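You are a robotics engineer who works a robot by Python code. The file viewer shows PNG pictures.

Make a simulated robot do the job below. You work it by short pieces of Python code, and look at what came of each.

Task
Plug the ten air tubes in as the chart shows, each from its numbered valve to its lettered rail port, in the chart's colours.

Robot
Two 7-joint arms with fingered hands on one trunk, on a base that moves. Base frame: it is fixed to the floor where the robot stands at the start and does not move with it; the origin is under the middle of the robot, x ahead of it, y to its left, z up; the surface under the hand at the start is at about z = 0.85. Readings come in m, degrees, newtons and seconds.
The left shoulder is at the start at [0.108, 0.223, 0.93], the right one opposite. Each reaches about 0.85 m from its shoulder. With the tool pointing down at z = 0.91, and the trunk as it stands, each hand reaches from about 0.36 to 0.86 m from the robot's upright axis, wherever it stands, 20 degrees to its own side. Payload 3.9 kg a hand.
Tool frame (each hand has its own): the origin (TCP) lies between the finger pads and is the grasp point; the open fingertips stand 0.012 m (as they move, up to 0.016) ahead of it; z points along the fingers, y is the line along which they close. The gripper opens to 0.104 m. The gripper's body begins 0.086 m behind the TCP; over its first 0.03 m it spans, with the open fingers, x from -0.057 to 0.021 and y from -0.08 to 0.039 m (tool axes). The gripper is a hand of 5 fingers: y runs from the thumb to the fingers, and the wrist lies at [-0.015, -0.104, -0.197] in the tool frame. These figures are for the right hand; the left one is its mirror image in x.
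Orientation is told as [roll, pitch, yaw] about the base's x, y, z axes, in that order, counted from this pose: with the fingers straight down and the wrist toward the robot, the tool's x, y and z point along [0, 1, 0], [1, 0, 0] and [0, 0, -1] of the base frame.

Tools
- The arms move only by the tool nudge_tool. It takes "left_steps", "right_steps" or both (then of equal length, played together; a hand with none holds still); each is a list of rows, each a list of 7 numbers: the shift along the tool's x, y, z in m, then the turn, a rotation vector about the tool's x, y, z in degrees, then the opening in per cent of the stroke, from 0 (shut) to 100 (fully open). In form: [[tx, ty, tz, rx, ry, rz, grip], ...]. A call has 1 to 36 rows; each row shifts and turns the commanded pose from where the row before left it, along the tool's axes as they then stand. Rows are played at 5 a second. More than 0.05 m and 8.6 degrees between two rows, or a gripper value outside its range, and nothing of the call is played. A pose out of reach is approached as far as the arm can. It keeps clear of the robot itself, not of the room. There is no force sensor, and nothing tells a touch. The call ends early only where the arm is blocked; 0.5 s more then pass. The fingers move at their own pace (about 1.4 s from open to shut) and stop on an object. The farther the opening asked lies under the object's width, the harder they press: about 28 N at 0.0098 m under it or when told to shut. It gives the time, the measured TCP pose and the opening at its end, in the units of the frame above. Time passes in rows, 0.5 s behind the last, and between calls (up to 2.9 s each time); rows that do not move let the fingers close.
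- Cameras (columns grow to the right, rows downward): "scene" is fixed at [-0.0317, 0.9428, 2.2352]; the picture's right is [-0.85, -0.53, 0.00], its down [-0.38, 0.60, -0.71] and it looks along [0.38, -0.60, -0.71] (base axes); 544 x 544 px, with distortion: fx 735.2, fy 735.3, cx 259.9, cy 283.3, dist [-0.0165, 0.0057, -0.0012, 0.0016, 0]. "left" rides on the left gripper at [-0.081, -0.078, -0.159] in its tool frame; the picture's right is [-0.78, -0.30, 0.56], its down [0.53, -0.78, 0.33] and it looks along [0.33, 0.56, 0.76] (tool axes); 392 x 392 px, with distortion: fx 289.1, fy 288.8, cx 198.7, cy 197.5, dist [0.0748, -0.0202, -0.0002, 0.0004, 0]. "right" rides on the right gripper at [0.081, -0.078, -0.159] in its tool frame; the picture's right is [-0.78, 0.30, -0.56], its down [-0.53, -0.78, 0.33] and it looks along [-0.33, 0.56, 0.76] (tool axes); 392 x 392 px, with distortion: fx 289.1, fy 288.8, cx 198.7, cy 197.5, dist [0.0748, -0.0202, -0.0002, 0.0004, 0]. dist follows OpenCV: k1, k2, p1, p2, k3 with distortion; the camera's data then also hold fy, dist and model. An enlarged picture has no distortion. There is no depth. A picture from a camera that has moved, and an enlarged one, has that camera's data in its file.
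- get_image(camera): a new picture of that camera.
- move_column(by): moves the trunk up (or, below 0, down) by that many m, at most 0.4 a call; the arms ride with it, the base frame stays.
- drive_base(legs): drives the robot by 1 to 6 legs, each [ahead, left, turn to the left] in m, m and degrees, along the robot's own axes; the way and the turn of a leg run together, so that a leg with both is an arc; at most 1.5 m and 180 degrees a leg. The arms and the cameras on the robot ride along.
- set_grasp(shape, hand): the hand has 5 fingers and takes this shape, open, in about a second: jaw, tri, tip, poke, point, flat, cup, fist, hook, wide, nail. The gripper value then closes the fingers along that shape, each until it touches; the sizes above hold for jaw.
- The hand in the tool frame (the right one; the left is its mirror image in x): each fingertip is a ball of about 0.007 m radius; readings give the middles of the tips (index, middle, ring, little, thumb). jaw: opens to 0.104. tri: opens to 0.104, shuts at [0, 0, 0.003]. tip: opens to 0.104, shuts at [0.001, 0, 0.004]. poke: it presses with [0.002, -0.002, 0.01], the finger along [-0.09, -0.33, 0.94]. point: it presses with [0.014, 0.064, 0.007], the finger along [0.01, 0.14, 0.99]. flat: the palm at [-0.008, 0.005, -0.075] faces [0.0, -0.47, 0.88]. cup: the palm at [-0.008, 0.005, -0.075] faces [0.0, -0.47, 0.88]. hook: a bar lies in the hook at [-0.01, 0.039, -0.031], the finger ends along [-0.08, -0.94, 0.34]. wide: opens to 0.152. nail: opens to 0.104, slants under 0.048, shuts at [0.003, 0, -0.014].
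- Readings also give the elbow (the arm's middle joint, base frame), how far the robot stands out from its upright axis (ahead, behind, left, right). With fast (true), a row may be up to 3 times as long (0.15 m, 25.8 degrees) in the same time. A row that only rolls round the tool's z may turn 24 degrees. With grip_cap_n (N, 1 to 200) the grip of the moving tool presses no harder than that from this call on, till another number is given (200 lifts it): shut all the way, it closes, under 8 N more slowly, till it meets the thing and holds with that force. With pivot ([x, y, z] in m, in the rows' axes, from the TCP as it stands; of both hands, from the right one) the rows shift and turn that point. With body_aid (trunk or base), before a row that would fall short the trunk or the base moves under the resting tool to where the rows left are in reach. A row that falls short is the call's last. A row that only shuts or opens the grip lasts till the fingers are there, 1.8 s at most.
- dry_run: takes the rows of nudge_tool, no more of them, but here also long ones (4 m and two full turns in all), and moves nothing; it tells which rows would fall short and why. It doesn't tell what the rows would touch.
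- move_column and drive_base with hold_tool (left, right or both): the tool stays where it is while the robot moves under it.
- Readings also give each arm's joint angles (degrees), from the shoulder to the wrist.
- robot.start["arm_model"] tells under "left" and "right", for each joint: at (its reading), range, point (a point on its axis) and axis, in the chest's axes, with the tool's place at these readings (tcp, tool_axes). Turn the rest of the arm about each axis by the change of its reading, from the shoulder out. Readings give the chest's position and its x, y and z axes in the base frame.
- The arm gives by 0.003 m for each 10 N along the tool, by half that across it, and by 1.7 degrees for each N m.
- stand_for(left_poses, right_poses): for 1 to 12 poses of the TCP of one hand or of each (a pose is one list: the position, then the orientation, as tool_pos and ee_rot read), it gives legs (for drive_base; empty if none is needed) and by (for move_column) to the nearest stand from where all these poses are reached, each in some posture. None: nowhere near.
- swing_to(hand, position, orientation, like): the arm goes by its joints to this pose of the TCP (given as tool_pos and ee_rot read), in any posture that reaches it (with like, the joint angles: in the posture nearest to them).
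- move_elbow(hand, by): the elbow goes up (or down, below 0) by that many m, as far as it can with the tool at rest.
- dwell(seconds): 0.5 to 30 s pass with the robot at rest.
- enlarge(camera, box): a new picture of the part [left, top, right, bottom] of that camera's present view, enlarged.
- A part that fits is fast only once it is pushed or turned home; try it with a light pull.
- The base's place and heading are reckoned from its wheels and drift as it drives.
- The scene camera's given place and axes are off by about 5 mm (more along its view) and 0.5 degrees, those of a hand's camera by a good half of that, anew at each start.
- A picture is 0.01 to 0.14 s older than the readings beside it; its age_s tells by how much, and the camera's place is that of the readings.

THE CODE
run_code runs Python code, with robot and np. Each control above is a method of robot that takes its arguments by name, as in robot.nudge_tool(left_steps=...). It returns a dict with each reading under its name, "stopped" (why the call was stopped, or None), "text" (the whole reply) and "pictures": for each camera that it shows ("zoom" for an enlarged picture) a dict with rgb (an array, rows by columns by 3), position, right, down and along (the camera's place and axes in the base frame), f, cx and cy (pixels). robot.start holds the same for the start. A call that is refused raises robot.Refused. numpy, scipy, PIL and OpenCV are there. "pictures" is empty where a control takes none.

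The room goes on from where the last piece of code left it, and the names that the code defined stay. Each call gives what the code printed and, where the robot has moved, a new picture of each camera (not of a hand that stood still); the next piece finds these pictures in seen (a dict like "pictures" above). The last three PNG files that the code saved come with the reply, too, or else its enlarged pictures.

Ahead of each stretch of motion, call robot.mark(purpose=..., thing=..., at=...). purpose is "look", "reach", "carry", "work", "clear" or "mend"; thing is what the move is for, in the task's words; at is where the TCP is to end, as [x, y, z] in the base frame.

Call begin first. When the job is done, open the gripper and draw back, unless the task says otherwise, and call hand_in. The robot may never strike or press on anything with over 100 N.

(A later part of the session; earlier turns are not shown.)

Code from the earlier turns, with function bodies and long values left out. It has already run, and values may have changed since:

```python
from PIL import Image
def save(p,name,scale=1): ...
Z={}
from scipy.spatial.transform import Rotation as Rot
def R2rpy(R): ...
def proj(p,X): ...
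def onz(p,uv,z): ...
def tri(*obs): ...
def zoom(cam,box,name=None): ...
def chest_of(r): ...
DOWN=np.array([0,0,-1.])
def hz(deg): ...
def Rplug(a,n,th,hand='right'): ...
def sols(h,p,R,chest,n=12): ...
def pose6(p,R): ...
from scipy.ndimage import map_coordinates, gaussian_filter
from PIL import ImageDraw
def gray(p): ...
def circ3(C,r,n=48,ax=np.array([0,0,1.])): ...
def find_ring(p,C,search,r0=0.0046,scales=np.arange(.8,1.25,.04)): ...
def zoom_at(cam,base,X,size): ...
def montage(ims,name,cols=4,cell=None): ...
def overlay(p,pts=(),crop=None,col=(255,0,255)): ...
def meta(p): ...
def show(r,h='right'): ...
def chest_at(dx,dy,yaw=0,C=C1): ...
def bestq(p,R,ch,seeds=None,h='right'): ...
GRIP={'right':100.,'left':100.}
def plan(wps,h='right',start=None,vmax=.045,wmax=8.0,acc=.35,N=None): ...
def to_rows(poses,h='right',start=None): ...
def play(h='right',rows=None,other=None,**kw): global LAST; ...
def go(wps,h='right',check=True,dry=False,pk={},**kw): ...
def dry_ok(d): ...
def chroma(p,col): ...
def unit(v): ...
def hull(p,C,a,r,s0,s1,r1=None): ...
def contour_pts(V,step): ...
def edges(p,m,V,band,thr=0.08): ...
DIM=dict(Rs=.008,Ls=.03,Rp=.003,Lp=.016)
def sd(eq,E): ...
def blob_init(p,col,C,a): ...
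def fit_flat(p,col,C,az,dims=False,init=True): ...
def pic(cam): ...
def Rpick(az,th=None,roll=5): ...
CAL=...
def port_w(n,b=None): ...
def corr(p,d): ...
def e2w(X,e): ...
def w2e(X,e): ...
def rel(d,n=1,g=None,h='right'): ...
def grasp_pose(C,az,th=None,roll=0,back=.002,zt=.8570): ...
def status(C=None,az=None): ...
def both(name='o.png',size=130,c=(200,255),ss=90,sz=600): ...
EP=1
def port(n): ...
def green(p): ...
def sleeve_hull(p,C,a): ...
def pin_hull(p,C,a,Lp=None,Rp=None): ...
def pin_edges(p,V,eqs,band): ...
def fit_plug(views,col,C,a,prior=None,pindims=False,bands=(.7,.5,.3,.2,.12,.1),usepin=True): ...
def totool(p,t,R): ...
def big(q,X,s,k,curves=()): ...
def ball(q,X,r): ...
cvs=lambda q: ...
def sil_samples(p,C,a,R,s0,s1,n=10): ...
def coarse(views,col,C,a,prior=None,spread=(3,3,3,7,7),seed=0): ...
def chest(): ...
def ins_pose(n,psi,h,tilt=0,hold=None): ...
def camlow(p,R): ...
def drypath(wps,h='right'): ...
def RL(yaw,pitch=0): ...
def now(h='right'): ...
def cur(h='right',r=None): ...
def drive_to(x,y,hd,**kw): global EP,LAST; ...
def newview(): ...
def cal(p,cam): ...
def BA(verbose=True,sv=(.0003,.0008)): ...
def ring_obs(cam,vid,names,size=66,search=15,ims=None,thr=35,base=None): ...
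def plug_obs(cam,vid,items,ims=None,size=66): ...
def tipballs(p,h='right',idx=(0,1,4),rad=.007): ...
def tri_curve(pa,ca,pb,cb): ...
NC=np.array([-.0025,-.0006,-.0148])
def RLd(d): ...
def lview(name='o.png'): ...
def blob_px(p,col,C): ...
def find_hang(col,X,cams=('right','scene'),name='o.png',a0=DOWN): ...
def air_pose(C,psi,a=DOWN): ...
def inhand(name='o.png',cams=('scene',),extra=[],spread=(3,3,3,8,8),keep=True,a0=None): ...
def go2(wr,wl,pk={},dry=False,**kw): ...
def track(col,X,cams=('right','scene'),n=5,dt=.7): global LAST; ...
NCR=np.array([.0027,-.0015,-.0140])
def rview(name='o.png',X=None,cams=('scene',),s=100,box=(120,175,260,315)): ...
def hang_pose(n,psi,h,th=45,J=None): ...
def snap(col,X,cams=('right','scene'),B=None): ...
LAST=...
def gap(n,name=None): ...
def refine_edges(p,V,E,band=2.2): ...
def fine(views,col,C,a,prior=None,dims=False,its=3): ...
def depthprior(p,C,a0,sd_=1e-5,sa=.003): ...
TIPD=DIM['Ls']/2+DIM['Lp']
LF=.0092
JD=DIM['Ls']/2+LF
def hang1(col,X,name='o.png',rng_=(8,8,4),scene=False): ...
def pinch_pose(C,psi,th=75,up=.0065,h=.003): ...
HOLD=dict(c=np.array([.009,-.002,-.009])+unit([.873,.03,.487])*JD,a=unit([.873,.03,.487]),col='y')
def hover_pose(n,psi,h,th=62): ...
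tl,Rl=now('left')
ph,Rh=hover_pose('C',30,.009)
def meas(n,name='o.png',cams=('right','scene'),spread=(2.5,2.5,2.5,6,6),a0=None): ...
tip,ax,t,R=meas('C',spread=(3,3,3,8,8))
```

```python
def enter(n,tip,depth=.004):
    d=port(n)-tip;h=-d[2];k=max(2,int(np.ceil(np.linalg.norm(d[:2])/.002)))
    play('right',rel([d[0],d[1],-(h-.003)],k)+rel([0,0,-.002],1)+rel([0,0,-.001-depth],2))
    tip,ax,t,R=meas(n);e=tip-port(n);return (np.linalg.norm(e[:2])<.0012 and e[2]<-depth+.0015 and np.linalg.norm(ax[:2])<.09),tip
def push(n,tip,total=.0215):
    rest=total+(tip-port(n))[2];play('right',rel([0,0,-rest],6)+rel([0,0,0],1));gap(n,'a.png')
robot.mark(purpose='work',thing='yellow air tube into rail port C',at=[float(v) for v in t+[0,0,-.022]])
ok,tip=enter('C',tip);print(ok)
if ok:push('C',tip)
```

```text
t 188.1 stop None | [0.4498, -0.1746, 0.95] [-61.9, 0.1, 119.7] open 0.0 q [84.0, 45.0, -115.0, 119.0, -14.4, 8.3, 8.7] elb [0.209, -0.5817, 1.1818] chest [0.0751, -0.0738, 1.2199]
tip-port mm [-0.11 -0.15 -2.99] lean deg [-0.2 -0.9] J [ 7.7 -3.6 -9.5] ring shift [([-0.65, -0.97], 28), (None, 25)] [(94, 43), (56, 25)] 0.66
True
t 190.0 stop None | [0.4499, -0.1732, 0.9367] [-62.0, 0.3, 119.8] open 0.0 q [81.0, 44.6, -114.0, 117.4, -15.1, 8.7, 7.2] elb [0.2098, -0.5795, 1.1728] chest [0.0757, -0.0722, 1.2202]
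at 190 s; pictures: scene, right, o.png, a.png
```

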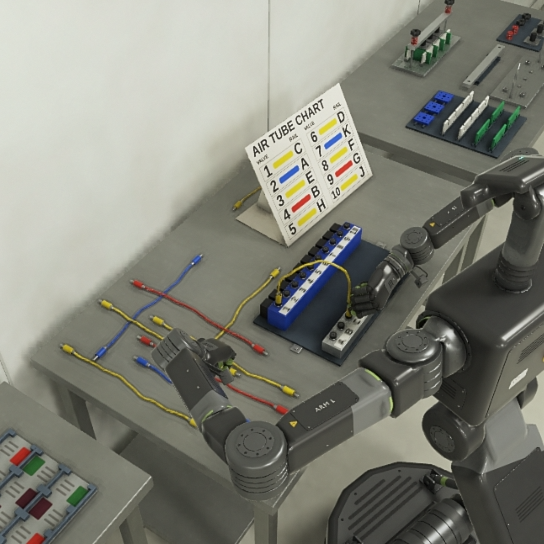

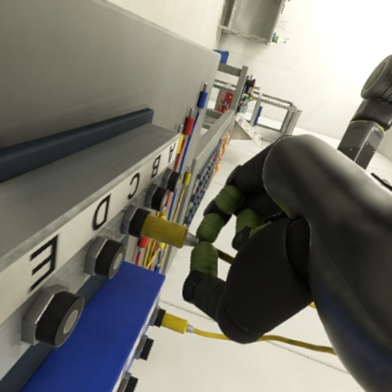

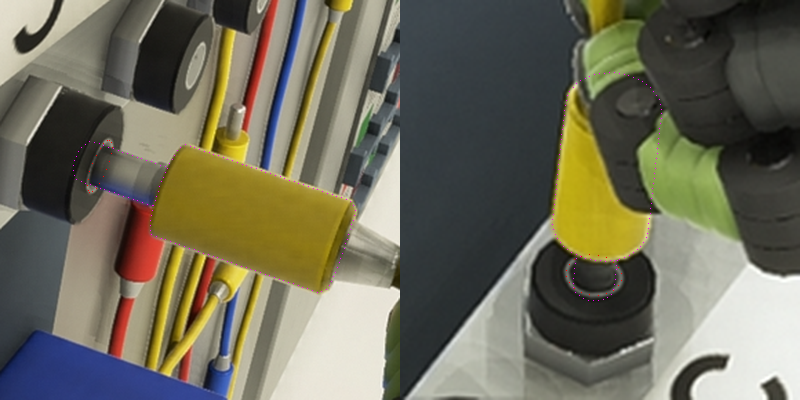

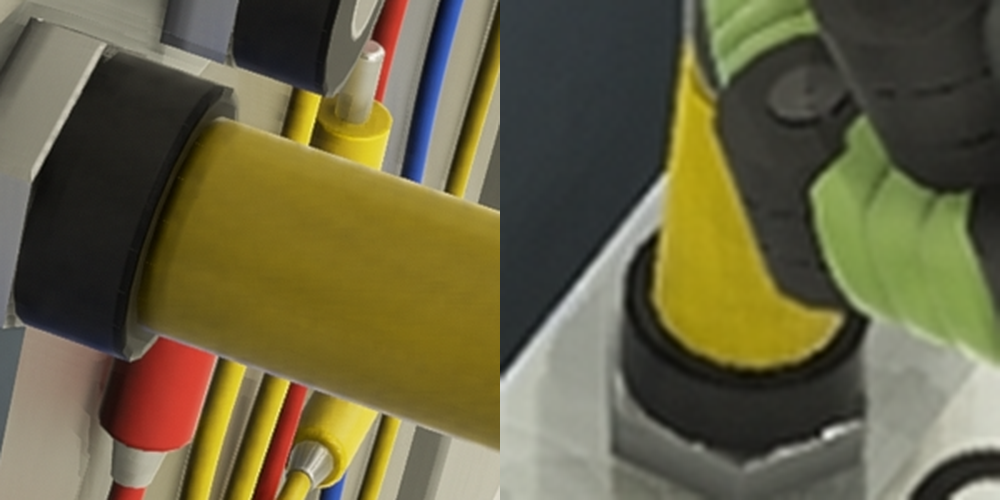

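```python
ZT=.8530
def trace(p,col,X0,az,length,z=None,step=.006,half=.008):
    z=ZT if z is None else z;m=gaussian_filter(chroma(p,col)*~green(p),.5);X=np.array([X0[0],X0[1],z]);d=hz(az);out=[];s=np.linspace(-half,half,49)
    for i in range(int(length/step)+1):
        nrm=np.array([-d[1],d[0],0]);U=proj(p,X+np.outer(s,nrm));v=map_coordinates(m,[U[:,1],U[:,0]],order=1,cval=0);ok=v.max()>.12
        if ok:
            k=(v*np.exp(-.5*(s/.006)**2)).argmax();w=np.clip(v-.5*v[k],0,None)*(np.abs(s-s[k])<.005);X=X+nrm*(w@s)/w.sum()
            out.append(X.copy())
            if len(out)>2:d=unit(.5*d+.5*unit(out[-1]-out[-3]))
        X=X+d*step
    return np.array(out)
def arc(T): return np.r_[0,np.cumsum(np.linalg.norm(np.diff(T,axis=0),axis=1))]
def at_s(T,s):
    a=arc(T);f=lambda s:np.array([np.interp(s,a,T[:,k]) for k in range(3)]);d=unit(f(min(s+.012,a[-1]))-f(max(s-.012,0)));return f(s),np.degrees(np.arctan2(d[1],d[0]))
Z['tubes0']=cal(corr(Z['tubes'],np.zeros(6)),'scene')
q=cal(Z['tubes'],'scene');X0=w2e(np.r_[CAL['pl']['b2b'],ZT],CAL['ep'][EP])
pL=cal(zoom('left',[200,130,392,322]),'left');X=onz(cal(pic('left'),'left'),(385,206),ZT);print(X0,X)
Tb=trace(pL,'b',X,0,.13);print(Tb[::3]);overlay(pL,[proj(pL,Tb)]).resize((784,784)).save('a.png')
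```

```text
[0.4163 0.1827 0.853 ] [0.4526 0.1814 0.853 ]
[[0.4526 0.1807 0.853 ]
 [0.4706 0.1793 0.853 ]
 [0.4885 0.1773 0.853 ]
 [0.5064 0.1754 0.853 ]
 [0.524  0.1714 0.853 ]
 [0.542  0.1701 0.853 ]
 [0.5601 0.1713 0.853 ]
 [0.5777 0.1757 0.853 ]]
at 190 s; pictures: a.png
```

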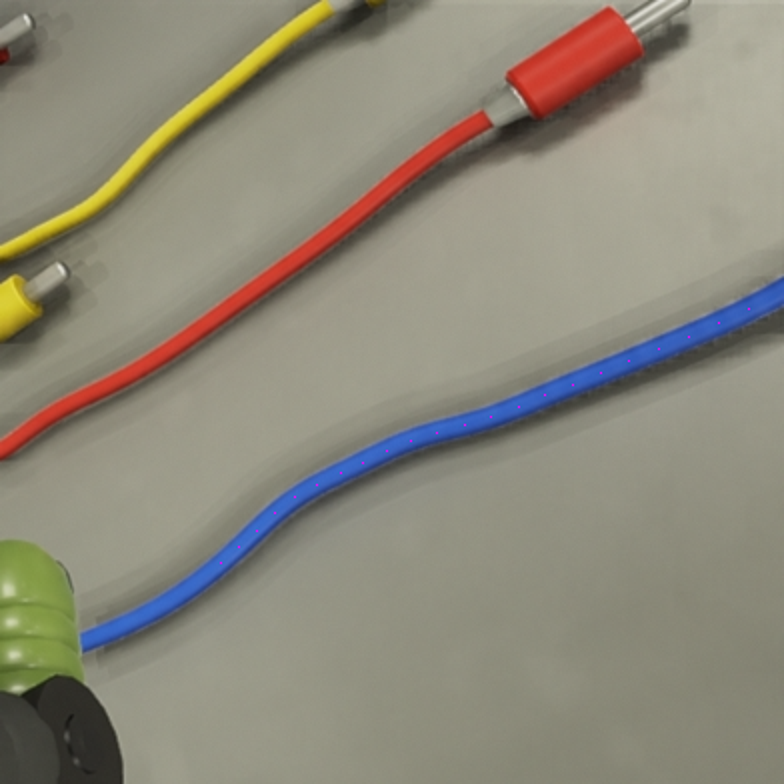

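```python
t,R=now()
robot.mark(purpose='work',thing='tube 1 plug in rail port C (light pull test)',at=[float(x) for x in t+[0,0,.0095]])
play('right',rel([0,0,.0095],3)+rel([0,0,0],1))
gap('C','a.png')
```

```text
t 191.2 stop None | [0.4502, -0.1752, 0.9406] [-61.9, 0.1, 119.6] open 0.0 q [81.9, 44.9, -114.3, 117.9, -14.9, 8.6, 7.7] elb [0.2066, -0.5784, 1.1737] chest [0.0752, -0.0726, 1.2205]
at 191 s; pictures: scene, right, a.png
```

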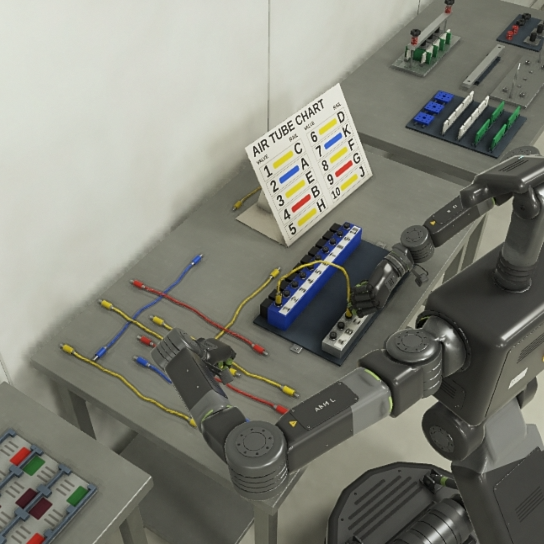

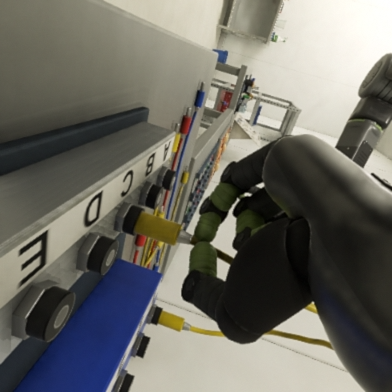

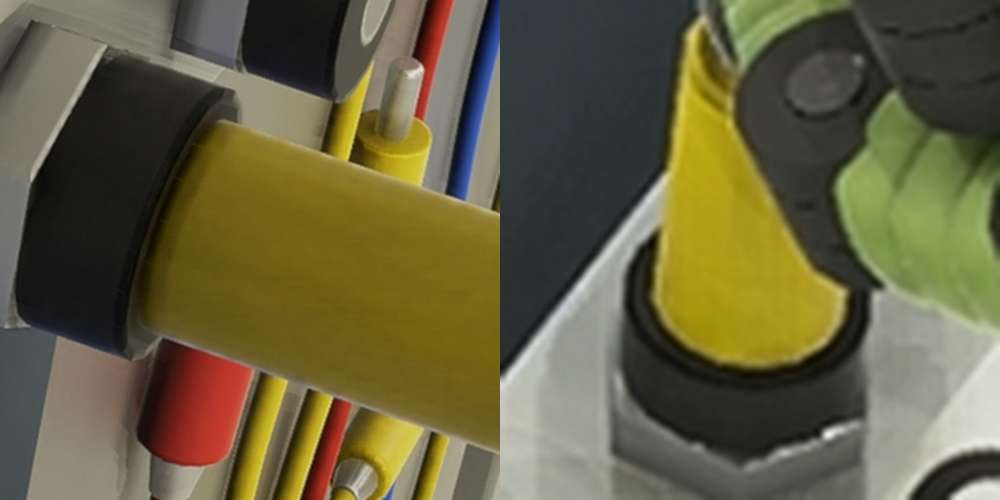

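```python
t,R=now()
tl,Rl=now('left')
Xb,azb=at_s(Tb,0.104);print(Xb,azb,arc(Tb)[-1],Tb[0],Tb[-1],tl)
e=t-R[:,2]*.06+[0,0,.005]
robot.mark(purpose='clear',thing='tube 1 at rail port C',at=[float(x) for x in e])
play('right',rel([0,0,0],1,20))
go([(t-R[:,2]*.02,R,22,.3),(e,R,24,.6)])
gap('C','a.png')
p=cal(zoom_at('scene',cal(pic('scene'),'scene'),[.53,-.16,.97],150),'scene');save(p,'b.png')
```

```text
[0.5558 0.1705 0.853 ] 7.3046360419523655 0.126583209277668 [0.4526 0.1807 0.853 ] [0.5777 0.1757 0.853 ] [0.5619 0.1918 0.97  ]
t 192.3 stop None | [0.4499, -0.1752, 0.9409] [-61.9, 0.2, 119.6] open 0.0213 q [82.0, 44.9, -114.3, 118.0, -14.9, 8.6, 7.7] elb [0.2066, -0.5784, 1.1737] chest [0.0752, -0.0727, 1.2205]
t 193.9 stop None | [0.403, -0.2002, 0.973] [-61.9, 0.3, 119.6] open 0.0247 q [89.7, 54.7, -120.0, 128.8, -16.0, 8.8, 9.0] elb [0.1591, -0.6048, 1.2034] chest [0.0749, -0.0728, 1.2205]
at 194 s; pictures: scene, right, a.png, b.png
```

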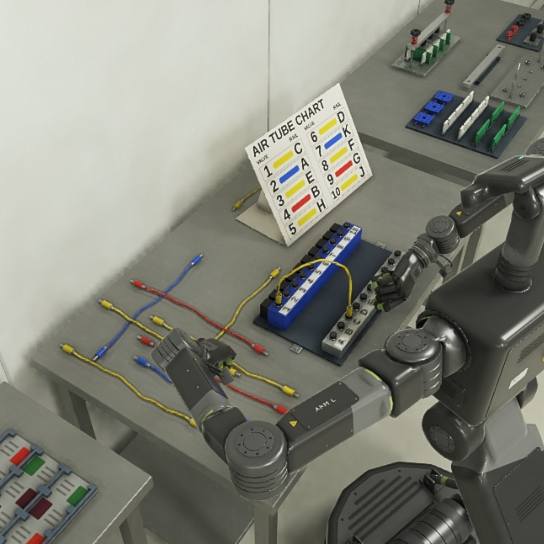

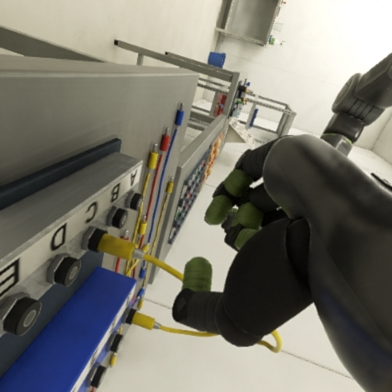

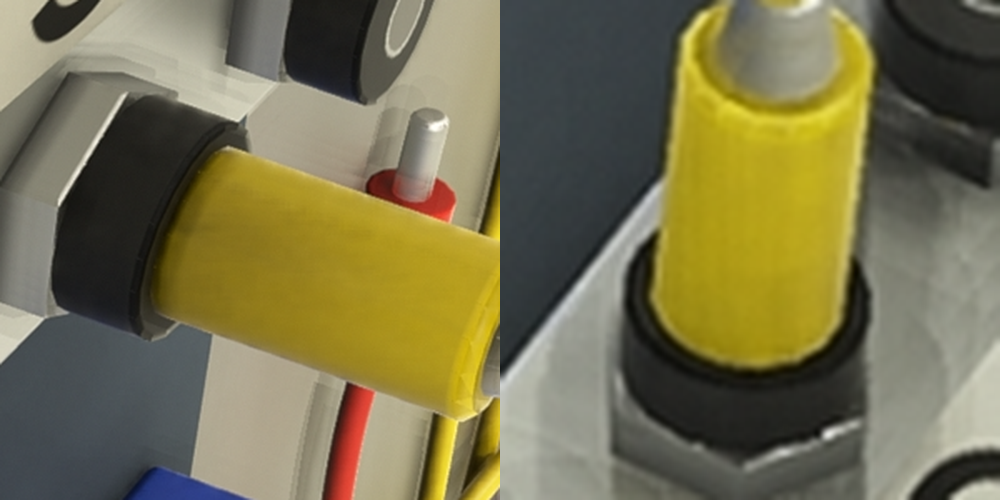

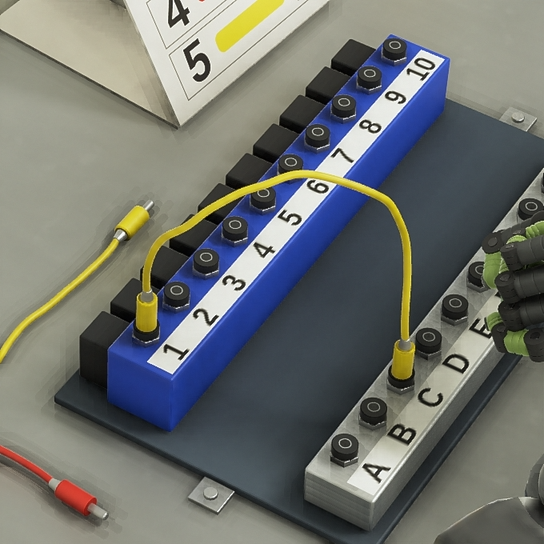

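```python
for n in (1,2,3,4,5,10,'A','B','C','K'):
    try: print(n,port(n))
    except Exception as e: print(n,e)
pr=cal(pic('right'),'right');pl=cal(pic('left'),'left');ps=cal(pic('scene'),'scene')
montage([Image.fromarray(pr['rgb']).resize((784,784)),Image.fromarray(pl['rgb']).resize((784,784))],'o.png',2)
```

```text
1 'int' object has no attribute 'isdigit'
2 'int' object has no attribute 'isdigit'
3 'int' object has no attribute 'isdigit'
4 'int' object has no attribute 'isdigit'
5 'int' object has no attribute 'isdigit'
10 'int' object has no attribute 'isdigit'
A [ 0.4427 -0.1073  0.9026]
B [ 0.4417 -0.1453  0.9026]
C [ 0.4408 -0.1833  0.9026]
K [ 0.4341 -0.4491  0.9026]
at 194 s; pictures: o.png
```

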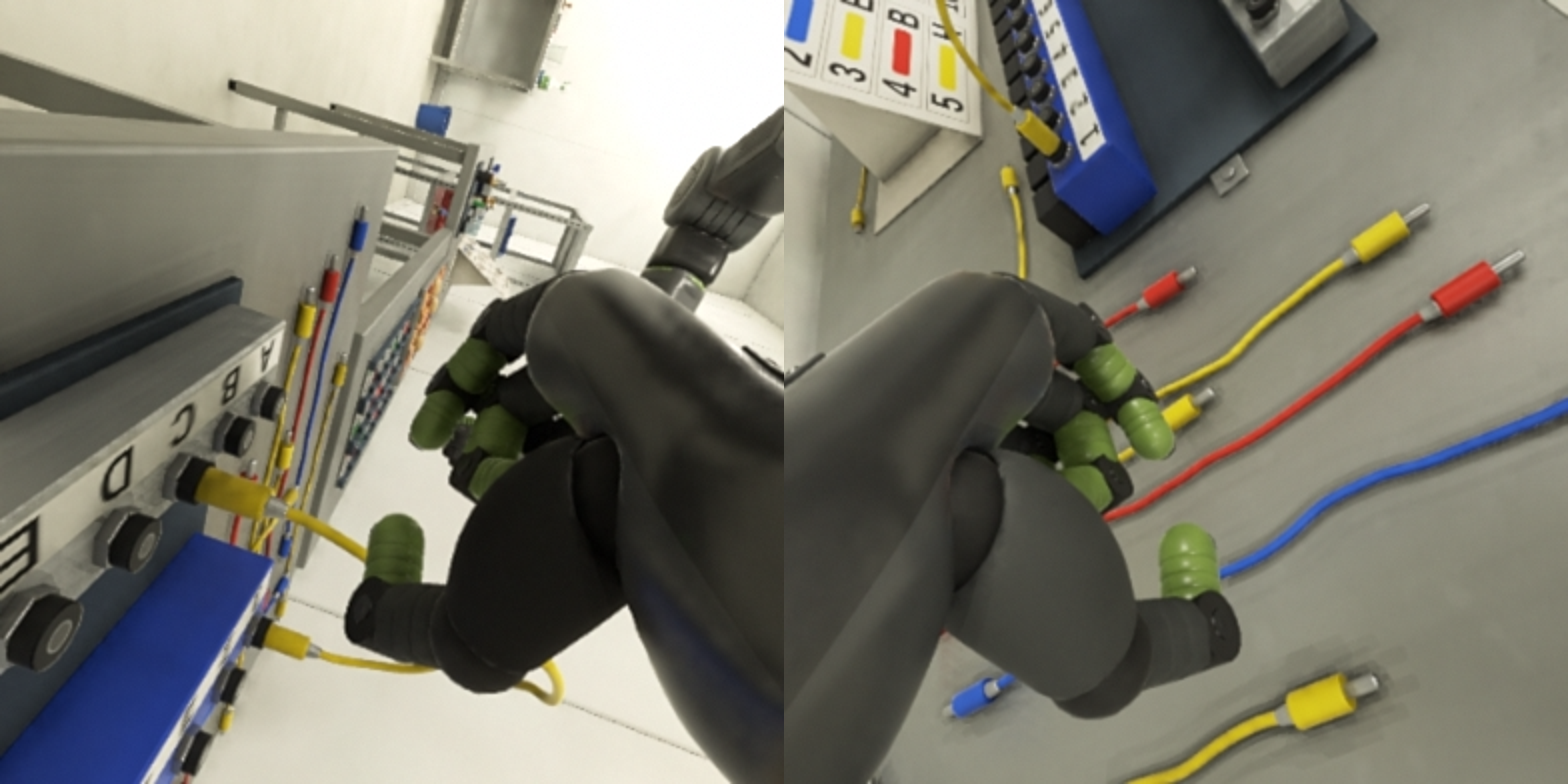

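```python
ca=np.array([(320,655),(380,665),(430,668),(530,690),(555,700),(560,680),(545,660),(365,555),(330,535),(290,513)])/2-.25
cb=[(147,290),(150,255),(180,222),(225,197),(270,180),(305,174),(350,184),(385,203),(402,240),(406,300),(405,340)]
A1=tri_curve(pr,ca,p,cb)
print([ (n,port(str(n)).round(4)) for n in (1,2,3,10)])
```

```text
[ 0.4638 -0.2185  0.9664] 0.02
[ 0.5934 -0.1068  0.9947] 0.1
[ 0.4658 -0.2061  1.0048] 0.13
[ 0.4823 -0.1845  1.0479] 0.02
[ 0.5112 -0.1583  1.07  ] 0.39
[ 0.5206 -0.1378  1.0774] 0.03
[ 0.5365 -0.1136  1.0766] 0.08
[ 0.4452 -0.1858  0.9694] 0.13
[ 0.4432 -0.1843  0.9543] 0.03
[ 0.441  -0.1825  0.9367] 0.09
[(1, array([ 0.5976, -0.1111,  0.9246])), (2, array([ 0.5966, -0.1491,  0.9246])), (3, array([ 0.5957, -0.1871,  0.9246])), (10, array([ 0.5891, -0.453 ,  0.9246]))]
at 194 s; pictures: none, as the robot has not moved
```

```python
print(LAST['left_fingertips'],LAST['left_opening']);print(LAST['right_fingertips'],LAST['right_opening'])
print(NC,NCR,ZT,DIM,TIPD,JD,LF)
tl,Rl=now('left');print(tl,R2rpy(Rl),cur('left')[0])
Tb2=trace(pl,'b',(0.4526,0.1807),-5,.16);print(Tb2.round(4))
im=overlay(pl,[proj(pl,Tb2)]);im.resize((784,784)).save('o.png')
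```

```text
[[-0.0025, 0.0194, -0.014], [0.0095, -0.0037, -0.0469], [0.025, -0.0074, -0.0558], [0.0361, -0.0088, -0.0622], [-0.0021, -0.0187, -0.0154]] 0.0239
[[0.0026, 0.0205, -0.0143], [-0.0084, -0.004, -0.047], [-0.0251, -0.0067, -0.0552], [-0.0361, -0.0083, -0.0618], [0.0025, -0.0204, -0.0148]] 0.0247
[-0.0025 -0.0006 -0.0148] [ 0.0027 -0.0015 -0.014 ] 0.853 {'Rs': 0.00676, 'Ls': 0.026, 'Rp': 0.00292, 'Lp': 0.0134} 0.0264 0.022199999999999998 0.0092
[0.5617 0.1919 0.9698] [  0.089    0.1653 -89.7375] [0.5617 0.1919 0.9698]
[[0.4526 0.1808 0.853 ]
 [0.4586 0.1804 0.853 ]
 [0.4646 0.1799 0.853 ]
 [0.4705 0.1793 0.853 ]
 [0.4765 0.1786 0.853 ]
 [0.4825 0.1779 0.853 ]
 [0.4884 0.1773 0.853 ]
 [0.4944 0.1766 0.853 ]
 [0.5004 0.1761 0.853 ]
 [0.5063 0.1752 0.853 ]
 [0.5122 0.1738 0.853 ]
 [0.518  0.1724 0.853 ]
 [0.5239 0.1711 0.853 ]
 [0.5299 0.1706 0.853 ]
 [0.536  0.1703 0.853 ]
 [0.542  0.17   0.853 ]
 [0.548  0.1699 0.853 ]
 [0.554  0.1702 0.853 ]
 [0.5601 0.1712 0.853 ]
 [0.566  0.1727 0.853 ]
 [0.5718 0.1743 0.853 ]
 [0.5777 0.1757 0.853 ]
 [0.5836 0.1767 0.853 ]
 [0.5896 0.1775 0.853 ]
 [0.5956 0.1778 0.853 ]
 [0.6017 0.1779 0.853 ]
 [0.6077 0.1776 0.853 ]]
at 194 s; pictures: o.png
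```

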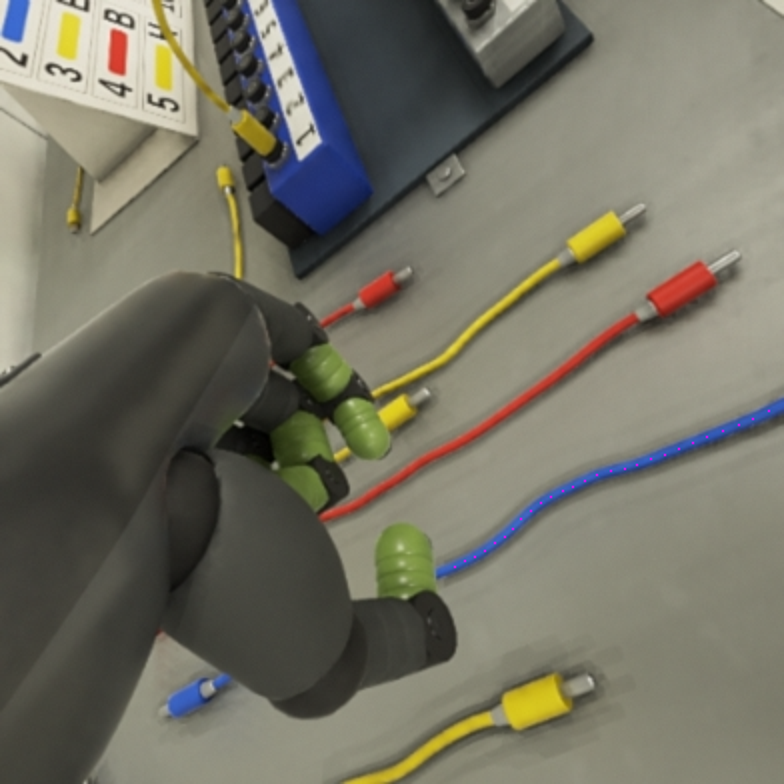

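```python
def tipmid(h):
    f=np.array(LAST[h+'_fingertips']);return (f[0]+f[4])/2
X=np.array([.551,.170,.850]);Rg=RL(-90)
e=X+[0,0,.0075]-Rg@NC
robot.mark(purpose='reach',thing='blue tube for valve 2',at=[float(x) for x in e])
go([(e+[0,0,.04],Rg,18,.6),(e+[0,0,.010],Rg,16,.3)],'left')
pl=cal(zoom('left',[140,190,290,340]),'left');Tb3=trace(pl,'b',(0.52,0.171),-5,.05)
t,R=now('left');print('tipmid',t+R@tipmid('left'),LAST['left_fingertips'],Tb3.round(4))
montage([overlay(pl,tipballs(pl,'left',(0,4))+[proj(pl,Tb2)])],'o.png',1,800)
```

```text
t 195.6 stop None | [0.5528, 0.1686, 0.8532] [0.0, 0.1, -90.2] open 0.018 q [65.8, 81.6, -92.9, 97.4, 123.5, -47.8, -78.9] elb [0.3384, 0.4145, 1.1918] chest [0.075, -0.0729, 1.2205]
tipmid [0.5507 0.17   0.867 ] [[-0.0031, 0.0169, -0.0145], [0.0095, -0.0037, -0.0469], [0.0249, -0.0067, -0.0566], [0.0361, -0.0088, -0.0622], [-0.0032, -0.0168, -0.0147]] [[0.5202 0.1734 0.853 ]
 [0.5261 0.1724 0.853 ]
 [0.5321 0.172  0.853 ]
 [0.5381 0.1718 0.853 ]
 [0.5441 0.1715 0.853 ]
 [0.5501 0.1715 0.853 ]
 [0.5561 0.1708 0.853 ]]
at 196 s; pictures: scene, left, o.png
```

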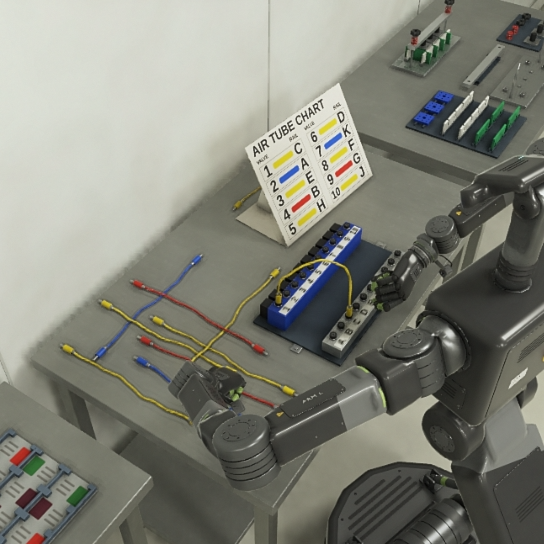

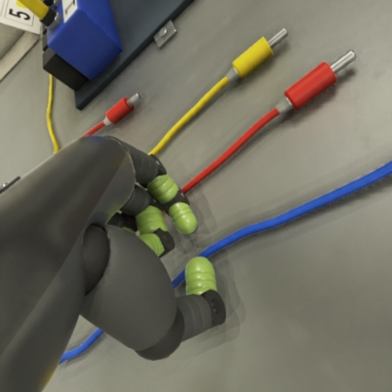

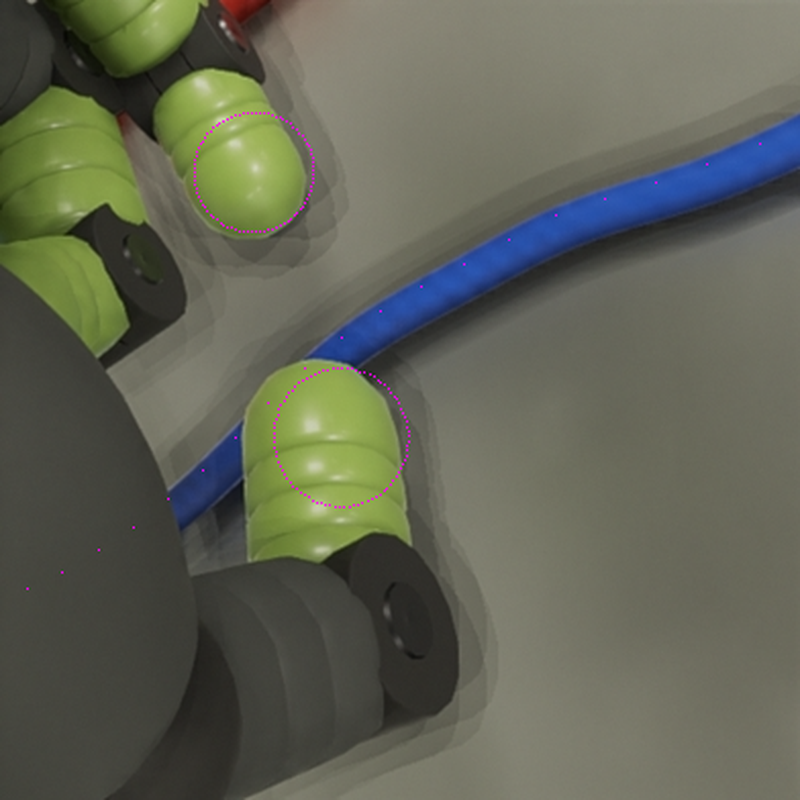

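```python
play('left',rel([0,.0008,-.0075],2,None,'left')+rel([0,0,-.003],1,None,'left')+rel([0,0,0],1,0,'left'),grip_cap_n=8)
t,R=now('left');print('tipmid',t+R@tipmid('left'),LAST['left_fingertips'])
pl=cal(zoom('left',[140,190,290,340]),'left')
ps=cal(zoom_at('scene',cal(pic('scene'),'scene'),X,90),'scene')
pr=cal(zoom_at('right',cal(pic('right'),'right'),X,66),'right')
montage([overlay(pl,tipballs(pl,'left',(0,4))),ps['rgb'],pr['rgb']],'o.png',3,600)
```

```text
t 198.0 stop None | [0.5532, 0.169, 0.8444] [0.1, 0.0, -90.2] open 0.0 q [64.6, 81.0, -93.1, 96.5, 124.1, -46.8, -80.2] elb [0.3421, 0.4094, 1.1864] chest [0.0746, -0.0732, 1.2197]
tipmid [0.5502 0.1718 0.8568] [[-0.0035, 0.0062, -0.0123], [0.0095, -0.0037, -0.0469], [0.0249, -0.0067, -0.0566], [0.0361, -0.0088, -0.0622], [-0.0025, -0.0089, -0.014]]
at 198 s; pictures: scene, left, o.png
```

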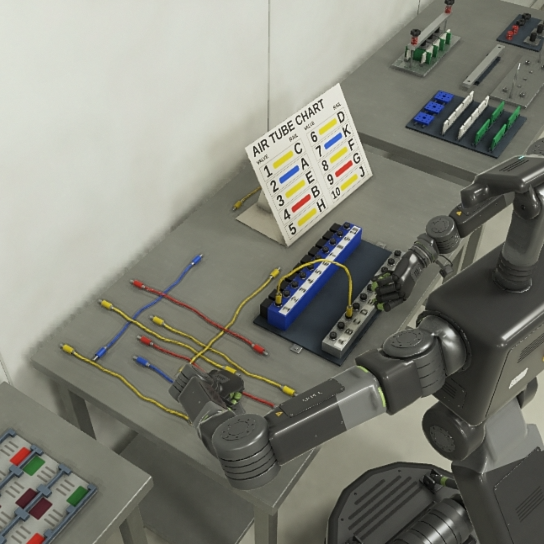

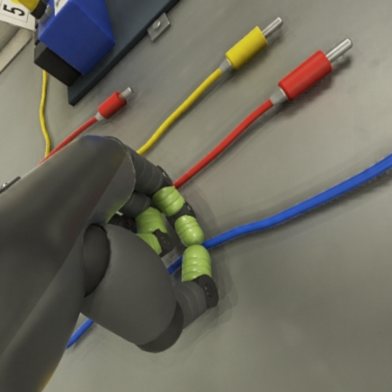

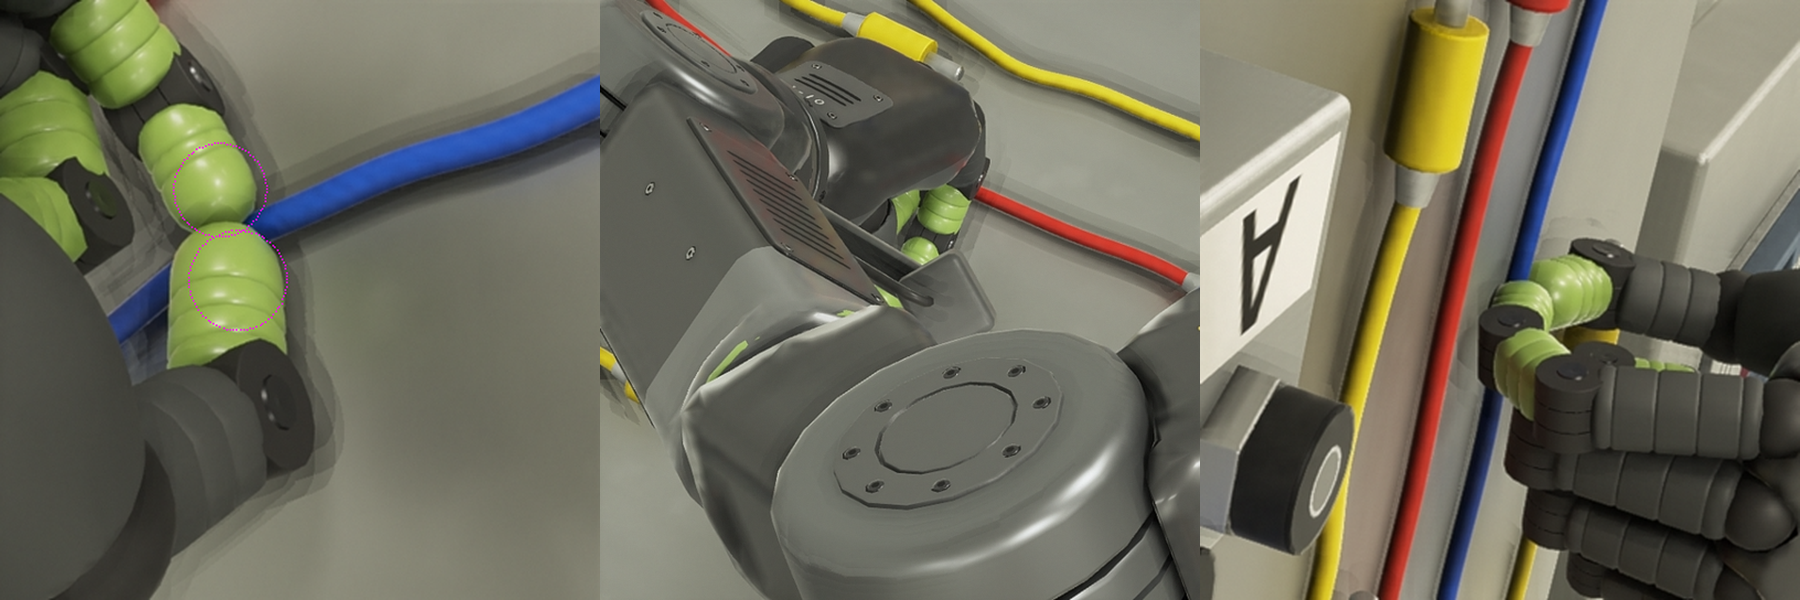

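```python
robot.mark(purpose='carry',thing='blue tube to valve 2',at=[.56,-.17,1.23])
play('left',rel([0,0,.004],1,None,'left')+rel([0,0,.04],5,None,'left'))
print(LAST['left_fingertips'])
pl=cal(zoom('left',[140,190,290,340]),'left')
t,R=now('left');pr=cal(zoom_at('right',cal(pic('right'),'right'),t,66),'right')
montage([pl['rgb'],pr['rgb']],'o.png',3,600)
```

```text
t 199.9 stop None | [0.5512, 0.1697, 0.8874] [0.1, 0.1, -90.2] open 0.0 q [67.8, 84.3, -89.8, 100.5, 121.9, -51.8, -74.8] elb [0.3268, 0.4211, 1.1997] chest [0.0749, -0.0728, 1.2196]
[[-0.0046, 0.0052, -0.0129], [0.008, -0.0017, -0.0599], [0.0253, -0.0045, -0.0649], [0.0369, -0.0053, -0.0698], [-0.0015, -0.009, -0.0143]]
at 200 s; pictures: scene, left, o.png
```

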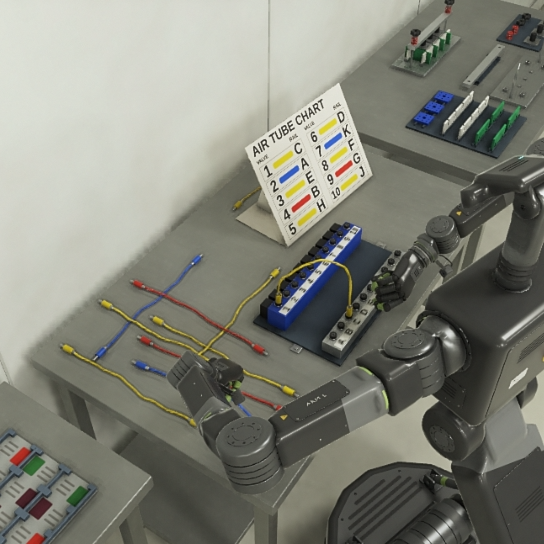

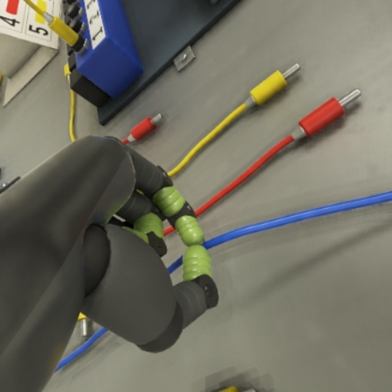

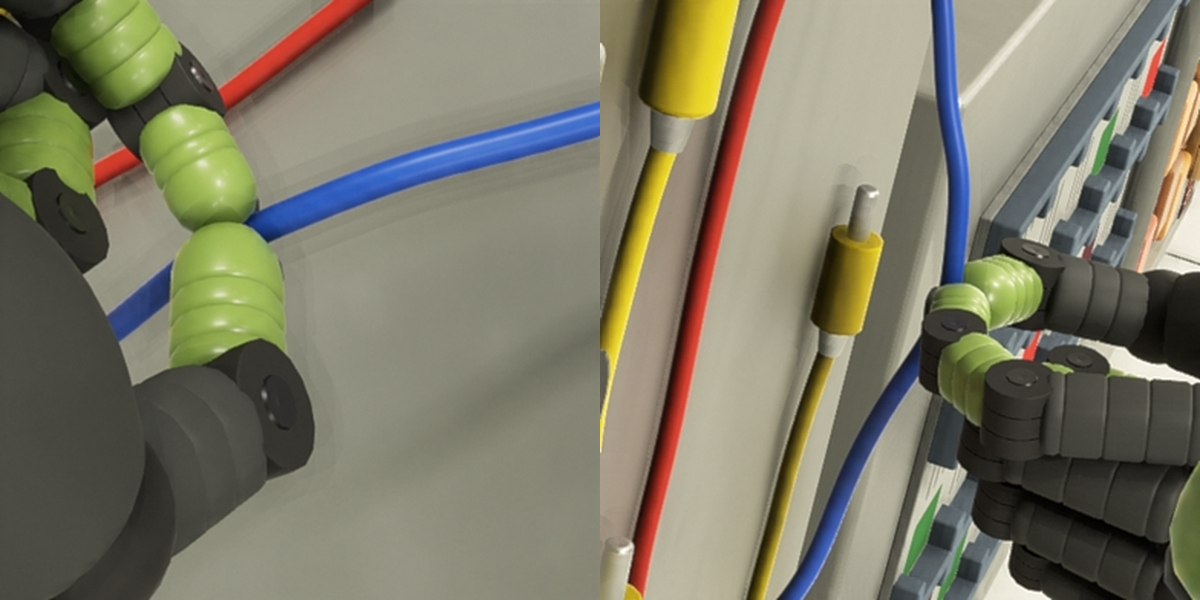

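```python
def smooth(poses,start,g0,boxes):
    if not boxes:return poses
    k=np.ones(1)
    for b in boxes:k=np.convolve(k,np.ones(b)/b)
    n=len(k)-1;P=np.array([start[0]]*n+[p for p,R,g in poses]+[poses[-1][0]]*n);G=np.array([g0]*n+[g for p,R,g in poses]+[poses[-1][2]]*n)
    Q=[Rot.from_matrix(R).as_quat() for R in [start[1]]*n+[R for p,R,g in poses]+[poses[-1][1]]*n]
    for i in range(1,len(Q)):
        if Q[i]@Q[i-1]<0:Q[i]=-Q[i]
    Q=np.array(Q);c=lambda A:np.array([np.convolve(A[:,j],k,'valid') for j in range(A.shape[1])]).T
    return [(p,Rot.from_quat(q).as_matrix(),float(np.clip(g,0,100))) for p,q,g in zip(c(P),c(Q),np.convolve(G,k,'valid'))]
def mv(wr=None,wl=None,pr={},pl={},sr=(),sl=(),dr=0,dl=0,sync=False,dry=False,**kw):
    """both hands, each at its own pace (dr, dl: rows of delay; negative: end together), with box smoothing"""
    global LAST
    rows={}
    st={h:now(h) for h,w in(('right',wr),('left',wl)) if w}
    N=None
    if sync:N=max(len(plan(wr,'right',st['right'],**pr)),len(plan(wl,'left',st['left'],**pl)))
    for h,w,pk,sm in(('right',wr,pr,sr),('left',wl,pl,sl)):
        if w:rows[h]=to_rows(smooth(plan(w,h,st[h],**dict(pk,N=N or pk.get('N'))),st[h],GRIP[h],sm),h,st[h])
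    D={'right':dr,'left':dl};n=max(len(rows[h])+max(D[h],0) for h in rows)
    for h in rows:
        d=D[h] if D[h]>=0 else n-len(rows[h]);r=[[0.]*6+[float(GRIP[h])]]*d+rows[h];rows[h]=r+[[0.]*6+[r[-1][6]]]*(n-len(r))
    def merged(r):
        if len(r)<=36:return r
        out=[];k=int(np.ceil(len(r)/36))
        for i in range(0,len(r),k):
            p=np.zeros(3);R=np.eye(3)
            for x in r[i:i+k]:p=p+R@np.array(x[:3]);R=R@Rot.from_rotvec(np.radians(x[3:6])).as_matrix()
            out.append([float(v) for v in np.r_[p,np.degrees(Rot.from_matrix(R).as_rotvec()),r[i:i+k][-1][6]]])
        return out
    d=robot.dry_run(**{h+'_steps':merged(rows[h]) for h in rows})
    if dry or not dry_ok(d):print('NOT PLAYED',n,d['text']);return None
    hs=list(rows);print(n,'rows');r=play(hs[0],rows[hs[0]],rows[hs[1]] if len(hs)>1 else None,**kw)
    if len(hs)>1:show(LAST,hs[1])
    return r
Cexp=np.array([.62,-.18,1.01]);pp,Rp=pinch_pose(Cexp,38);wait=pp-hz(38)*.07+[0,0,.0]
t,R=now();tl,Rl=now('left');print(t,wait)
wl=[([.575,.168,1.00],Rl,0,1),([.585,.155,1.14],Rl,0,1),([.575,.02,1.225],Rl,0,1),([.55,-.18,1.235],Rl,0,1)]
wr=[(t+[-.0,-.04,.05],R,24),([.47,-.285,1.06],Rp,24),(wait,Rp,24)]
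mv(wr,wl,pl=dict(vmax=.03,acc=1),sl=(5,4),pr=dict(vmax=.02),dr=-1,dry=True)
```

```text
[ 0.4032 -0.2006  0.9745] [ 0.5728 -0.2149  1.0385]
NOT PLAYED 29 every row is in reach
left fingertips at the last pose, as now bent (base frame): [[0.546, -0.184, 1.248], [0.558, -0.177, 1.294], [0.575, -0.174, 1.3], [0.587, -0.174, 1.305], [0.548, -0.17, 1.25]]
right fingertips at the last pose, as now bent (base frame): [[0.55, -0.209, 1.04], [0.542, -0.245, 1.059], [0.541, -0.25, 1.077], [0.538, -0.253, 1.09], [0.574, -0.241, 1.04]]
at 200 s; pictures: scene
```

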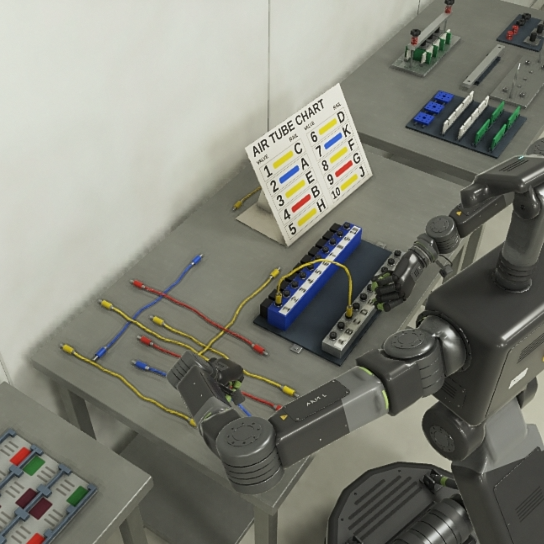

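```python
wl=[([.575,.168,1.00],Rl,0,1),([.585,.155,1.14],Rl,0,1),([.58,.02,1.225],Rl,0,1),([.56,-.18,1.235],Rl,0,1)]
mv(wr,wl,pl=dict(vmax=.03,acc=1),sl=(5,4),pr=dict(vmax=.02),dr=-1)
print(LAST['left_fingertips'])
```

```text
29 rows
t 206.9 stop None | [0.5716, -0.2151, 1.0376] [-74.9, 0.0, 128.1] open 0.025 q [87.3, 38.6, -105.1, 90.6, -1.1, 40.2, -3.7] elb [0.2388, -0.5594, 1.1946] chest [0.0779, -0.0735, 1.218]
t 206.9 stop None | [0.559, -0.1774, 1.2355] [0.1, 0.2, -90.3] open 0.0 q [108.6, 31.7, -76.6, 85.5, 112.8, -77.4, -12.9] elb [0.491, 0.1902, 1.3094] chest [0.0779, -0.0735, 1.218]
[[-0.0046, 0.0052, -0.0129], [0.008, -0.0017, -0.0599], [0.0253, -0.0045, -0.0649], [0.0369, -0.0053, -0.0698], [-0.0015, -0.009, -0.0143]]
at 207 s; pictures: scene, right, left
```

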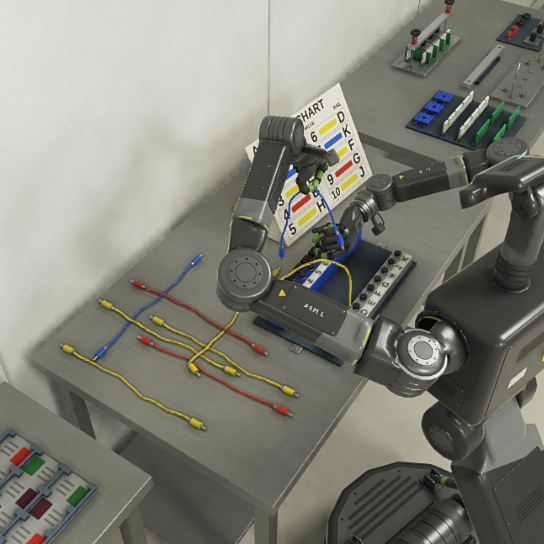

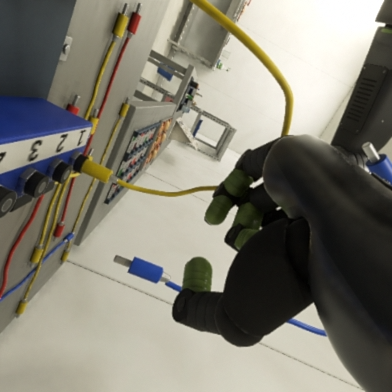

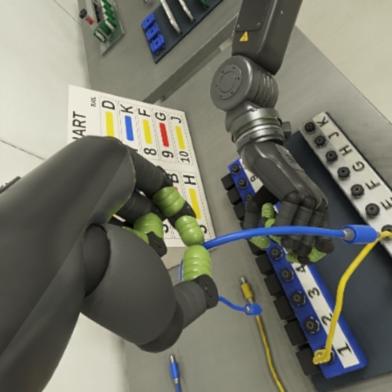

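```python
ps=cal(pic('scene'),'scene');pr_=cal(pic('right'),'right')
X,e=tri((ps,(282,251)),(pr_,(147,270)));print(X,e)
for i in range(3):
    C,ax=hang1('b',X,scene=False);print(pic('right').get('age_s'))
C2,ax2=find_hang('b',X,name='a.png')
```

```text
[ 0.6306 -0.1803  1.019 ] [0.0016, 0.0016]
plug [ 0.6353 -0.1833  1.0173] [ 4.  -1.2] [(104, 66)] 0.13
0.034
plug [ 0.6366 -0.1827  1.0176] [ 4.3 -1.2] [(104, 66)] 0.15
0.034
plug [ 0.6366 -0.1827  1.0176] [ 4.3 -1.2] [(104, 66)] 0.16
0.034
plug [ 0.6372 -0.1818  1.018 ] [ 0.0604 -0.0442 -0.9972] [(136, 56), (107, 27)] 0.64
at 213 s; pictures: o.png, a.png
```

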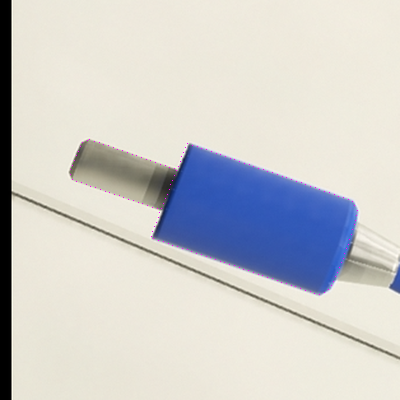

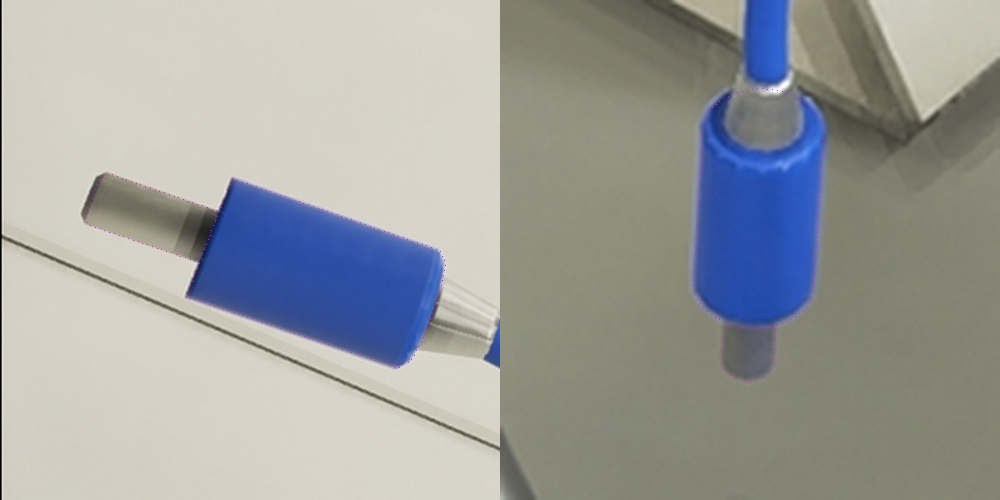

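```python
def pinch_pt(C,ax,up=.006): return C-ax*(JD+up)
def pinch_pose2(C,ax,psi,th=75,up=.006,h=.003):
    R=Rplug(DOWN,hz(psi),th);return pinch_pt(C,ax,up)-R@(NCR+[0,0,h]),R
def recheck(col,C,up=.006,name='o.png'):
    C,ax=hang1(col,C,name,rng_=(4,4,3));t,R=now();q=R.T@(pinch_pt(C,ax,up)-t);d=R@(q-(NCR+[0,0,.003]));print('pinch pt in tool',(q*1e3).round(1),'corr',(d*1e3).round(1));return C,ax,d
pp,Rp=pinch_pose2(C,ax,38)
robot.mark(purpose='reach',thing='blue tube, valve end',at=[float(x) for x in pp])
go([(pp-hz(38)*.03,Rp,24,.5),(pp,Rp,24,.3)])
C,ax,d=recheck('b',C);rview('a.png')
```

```text
t 214.3 stop None | [0.6432, -0.1741, 1.0487] [-74.9, 0.0, 128.1] open 0.025 q [86.8, 24.3, -103.8, 73.1, 0.2, 43.8, -1.3] elb [0.2986, -0.5035, 1.1989] chest [0.0772, -0.0754, 1.2231]
plug [ 0.633  -0.1816  1.0167] [ 1.8 -3.1] [(104, 68)] 0.24
pinch pt in tool [  6.    1.6 -11.3] corr [-2.9  1.7 -3.1]
at 216 s; pictures: scene, right, o.png, a.png
```

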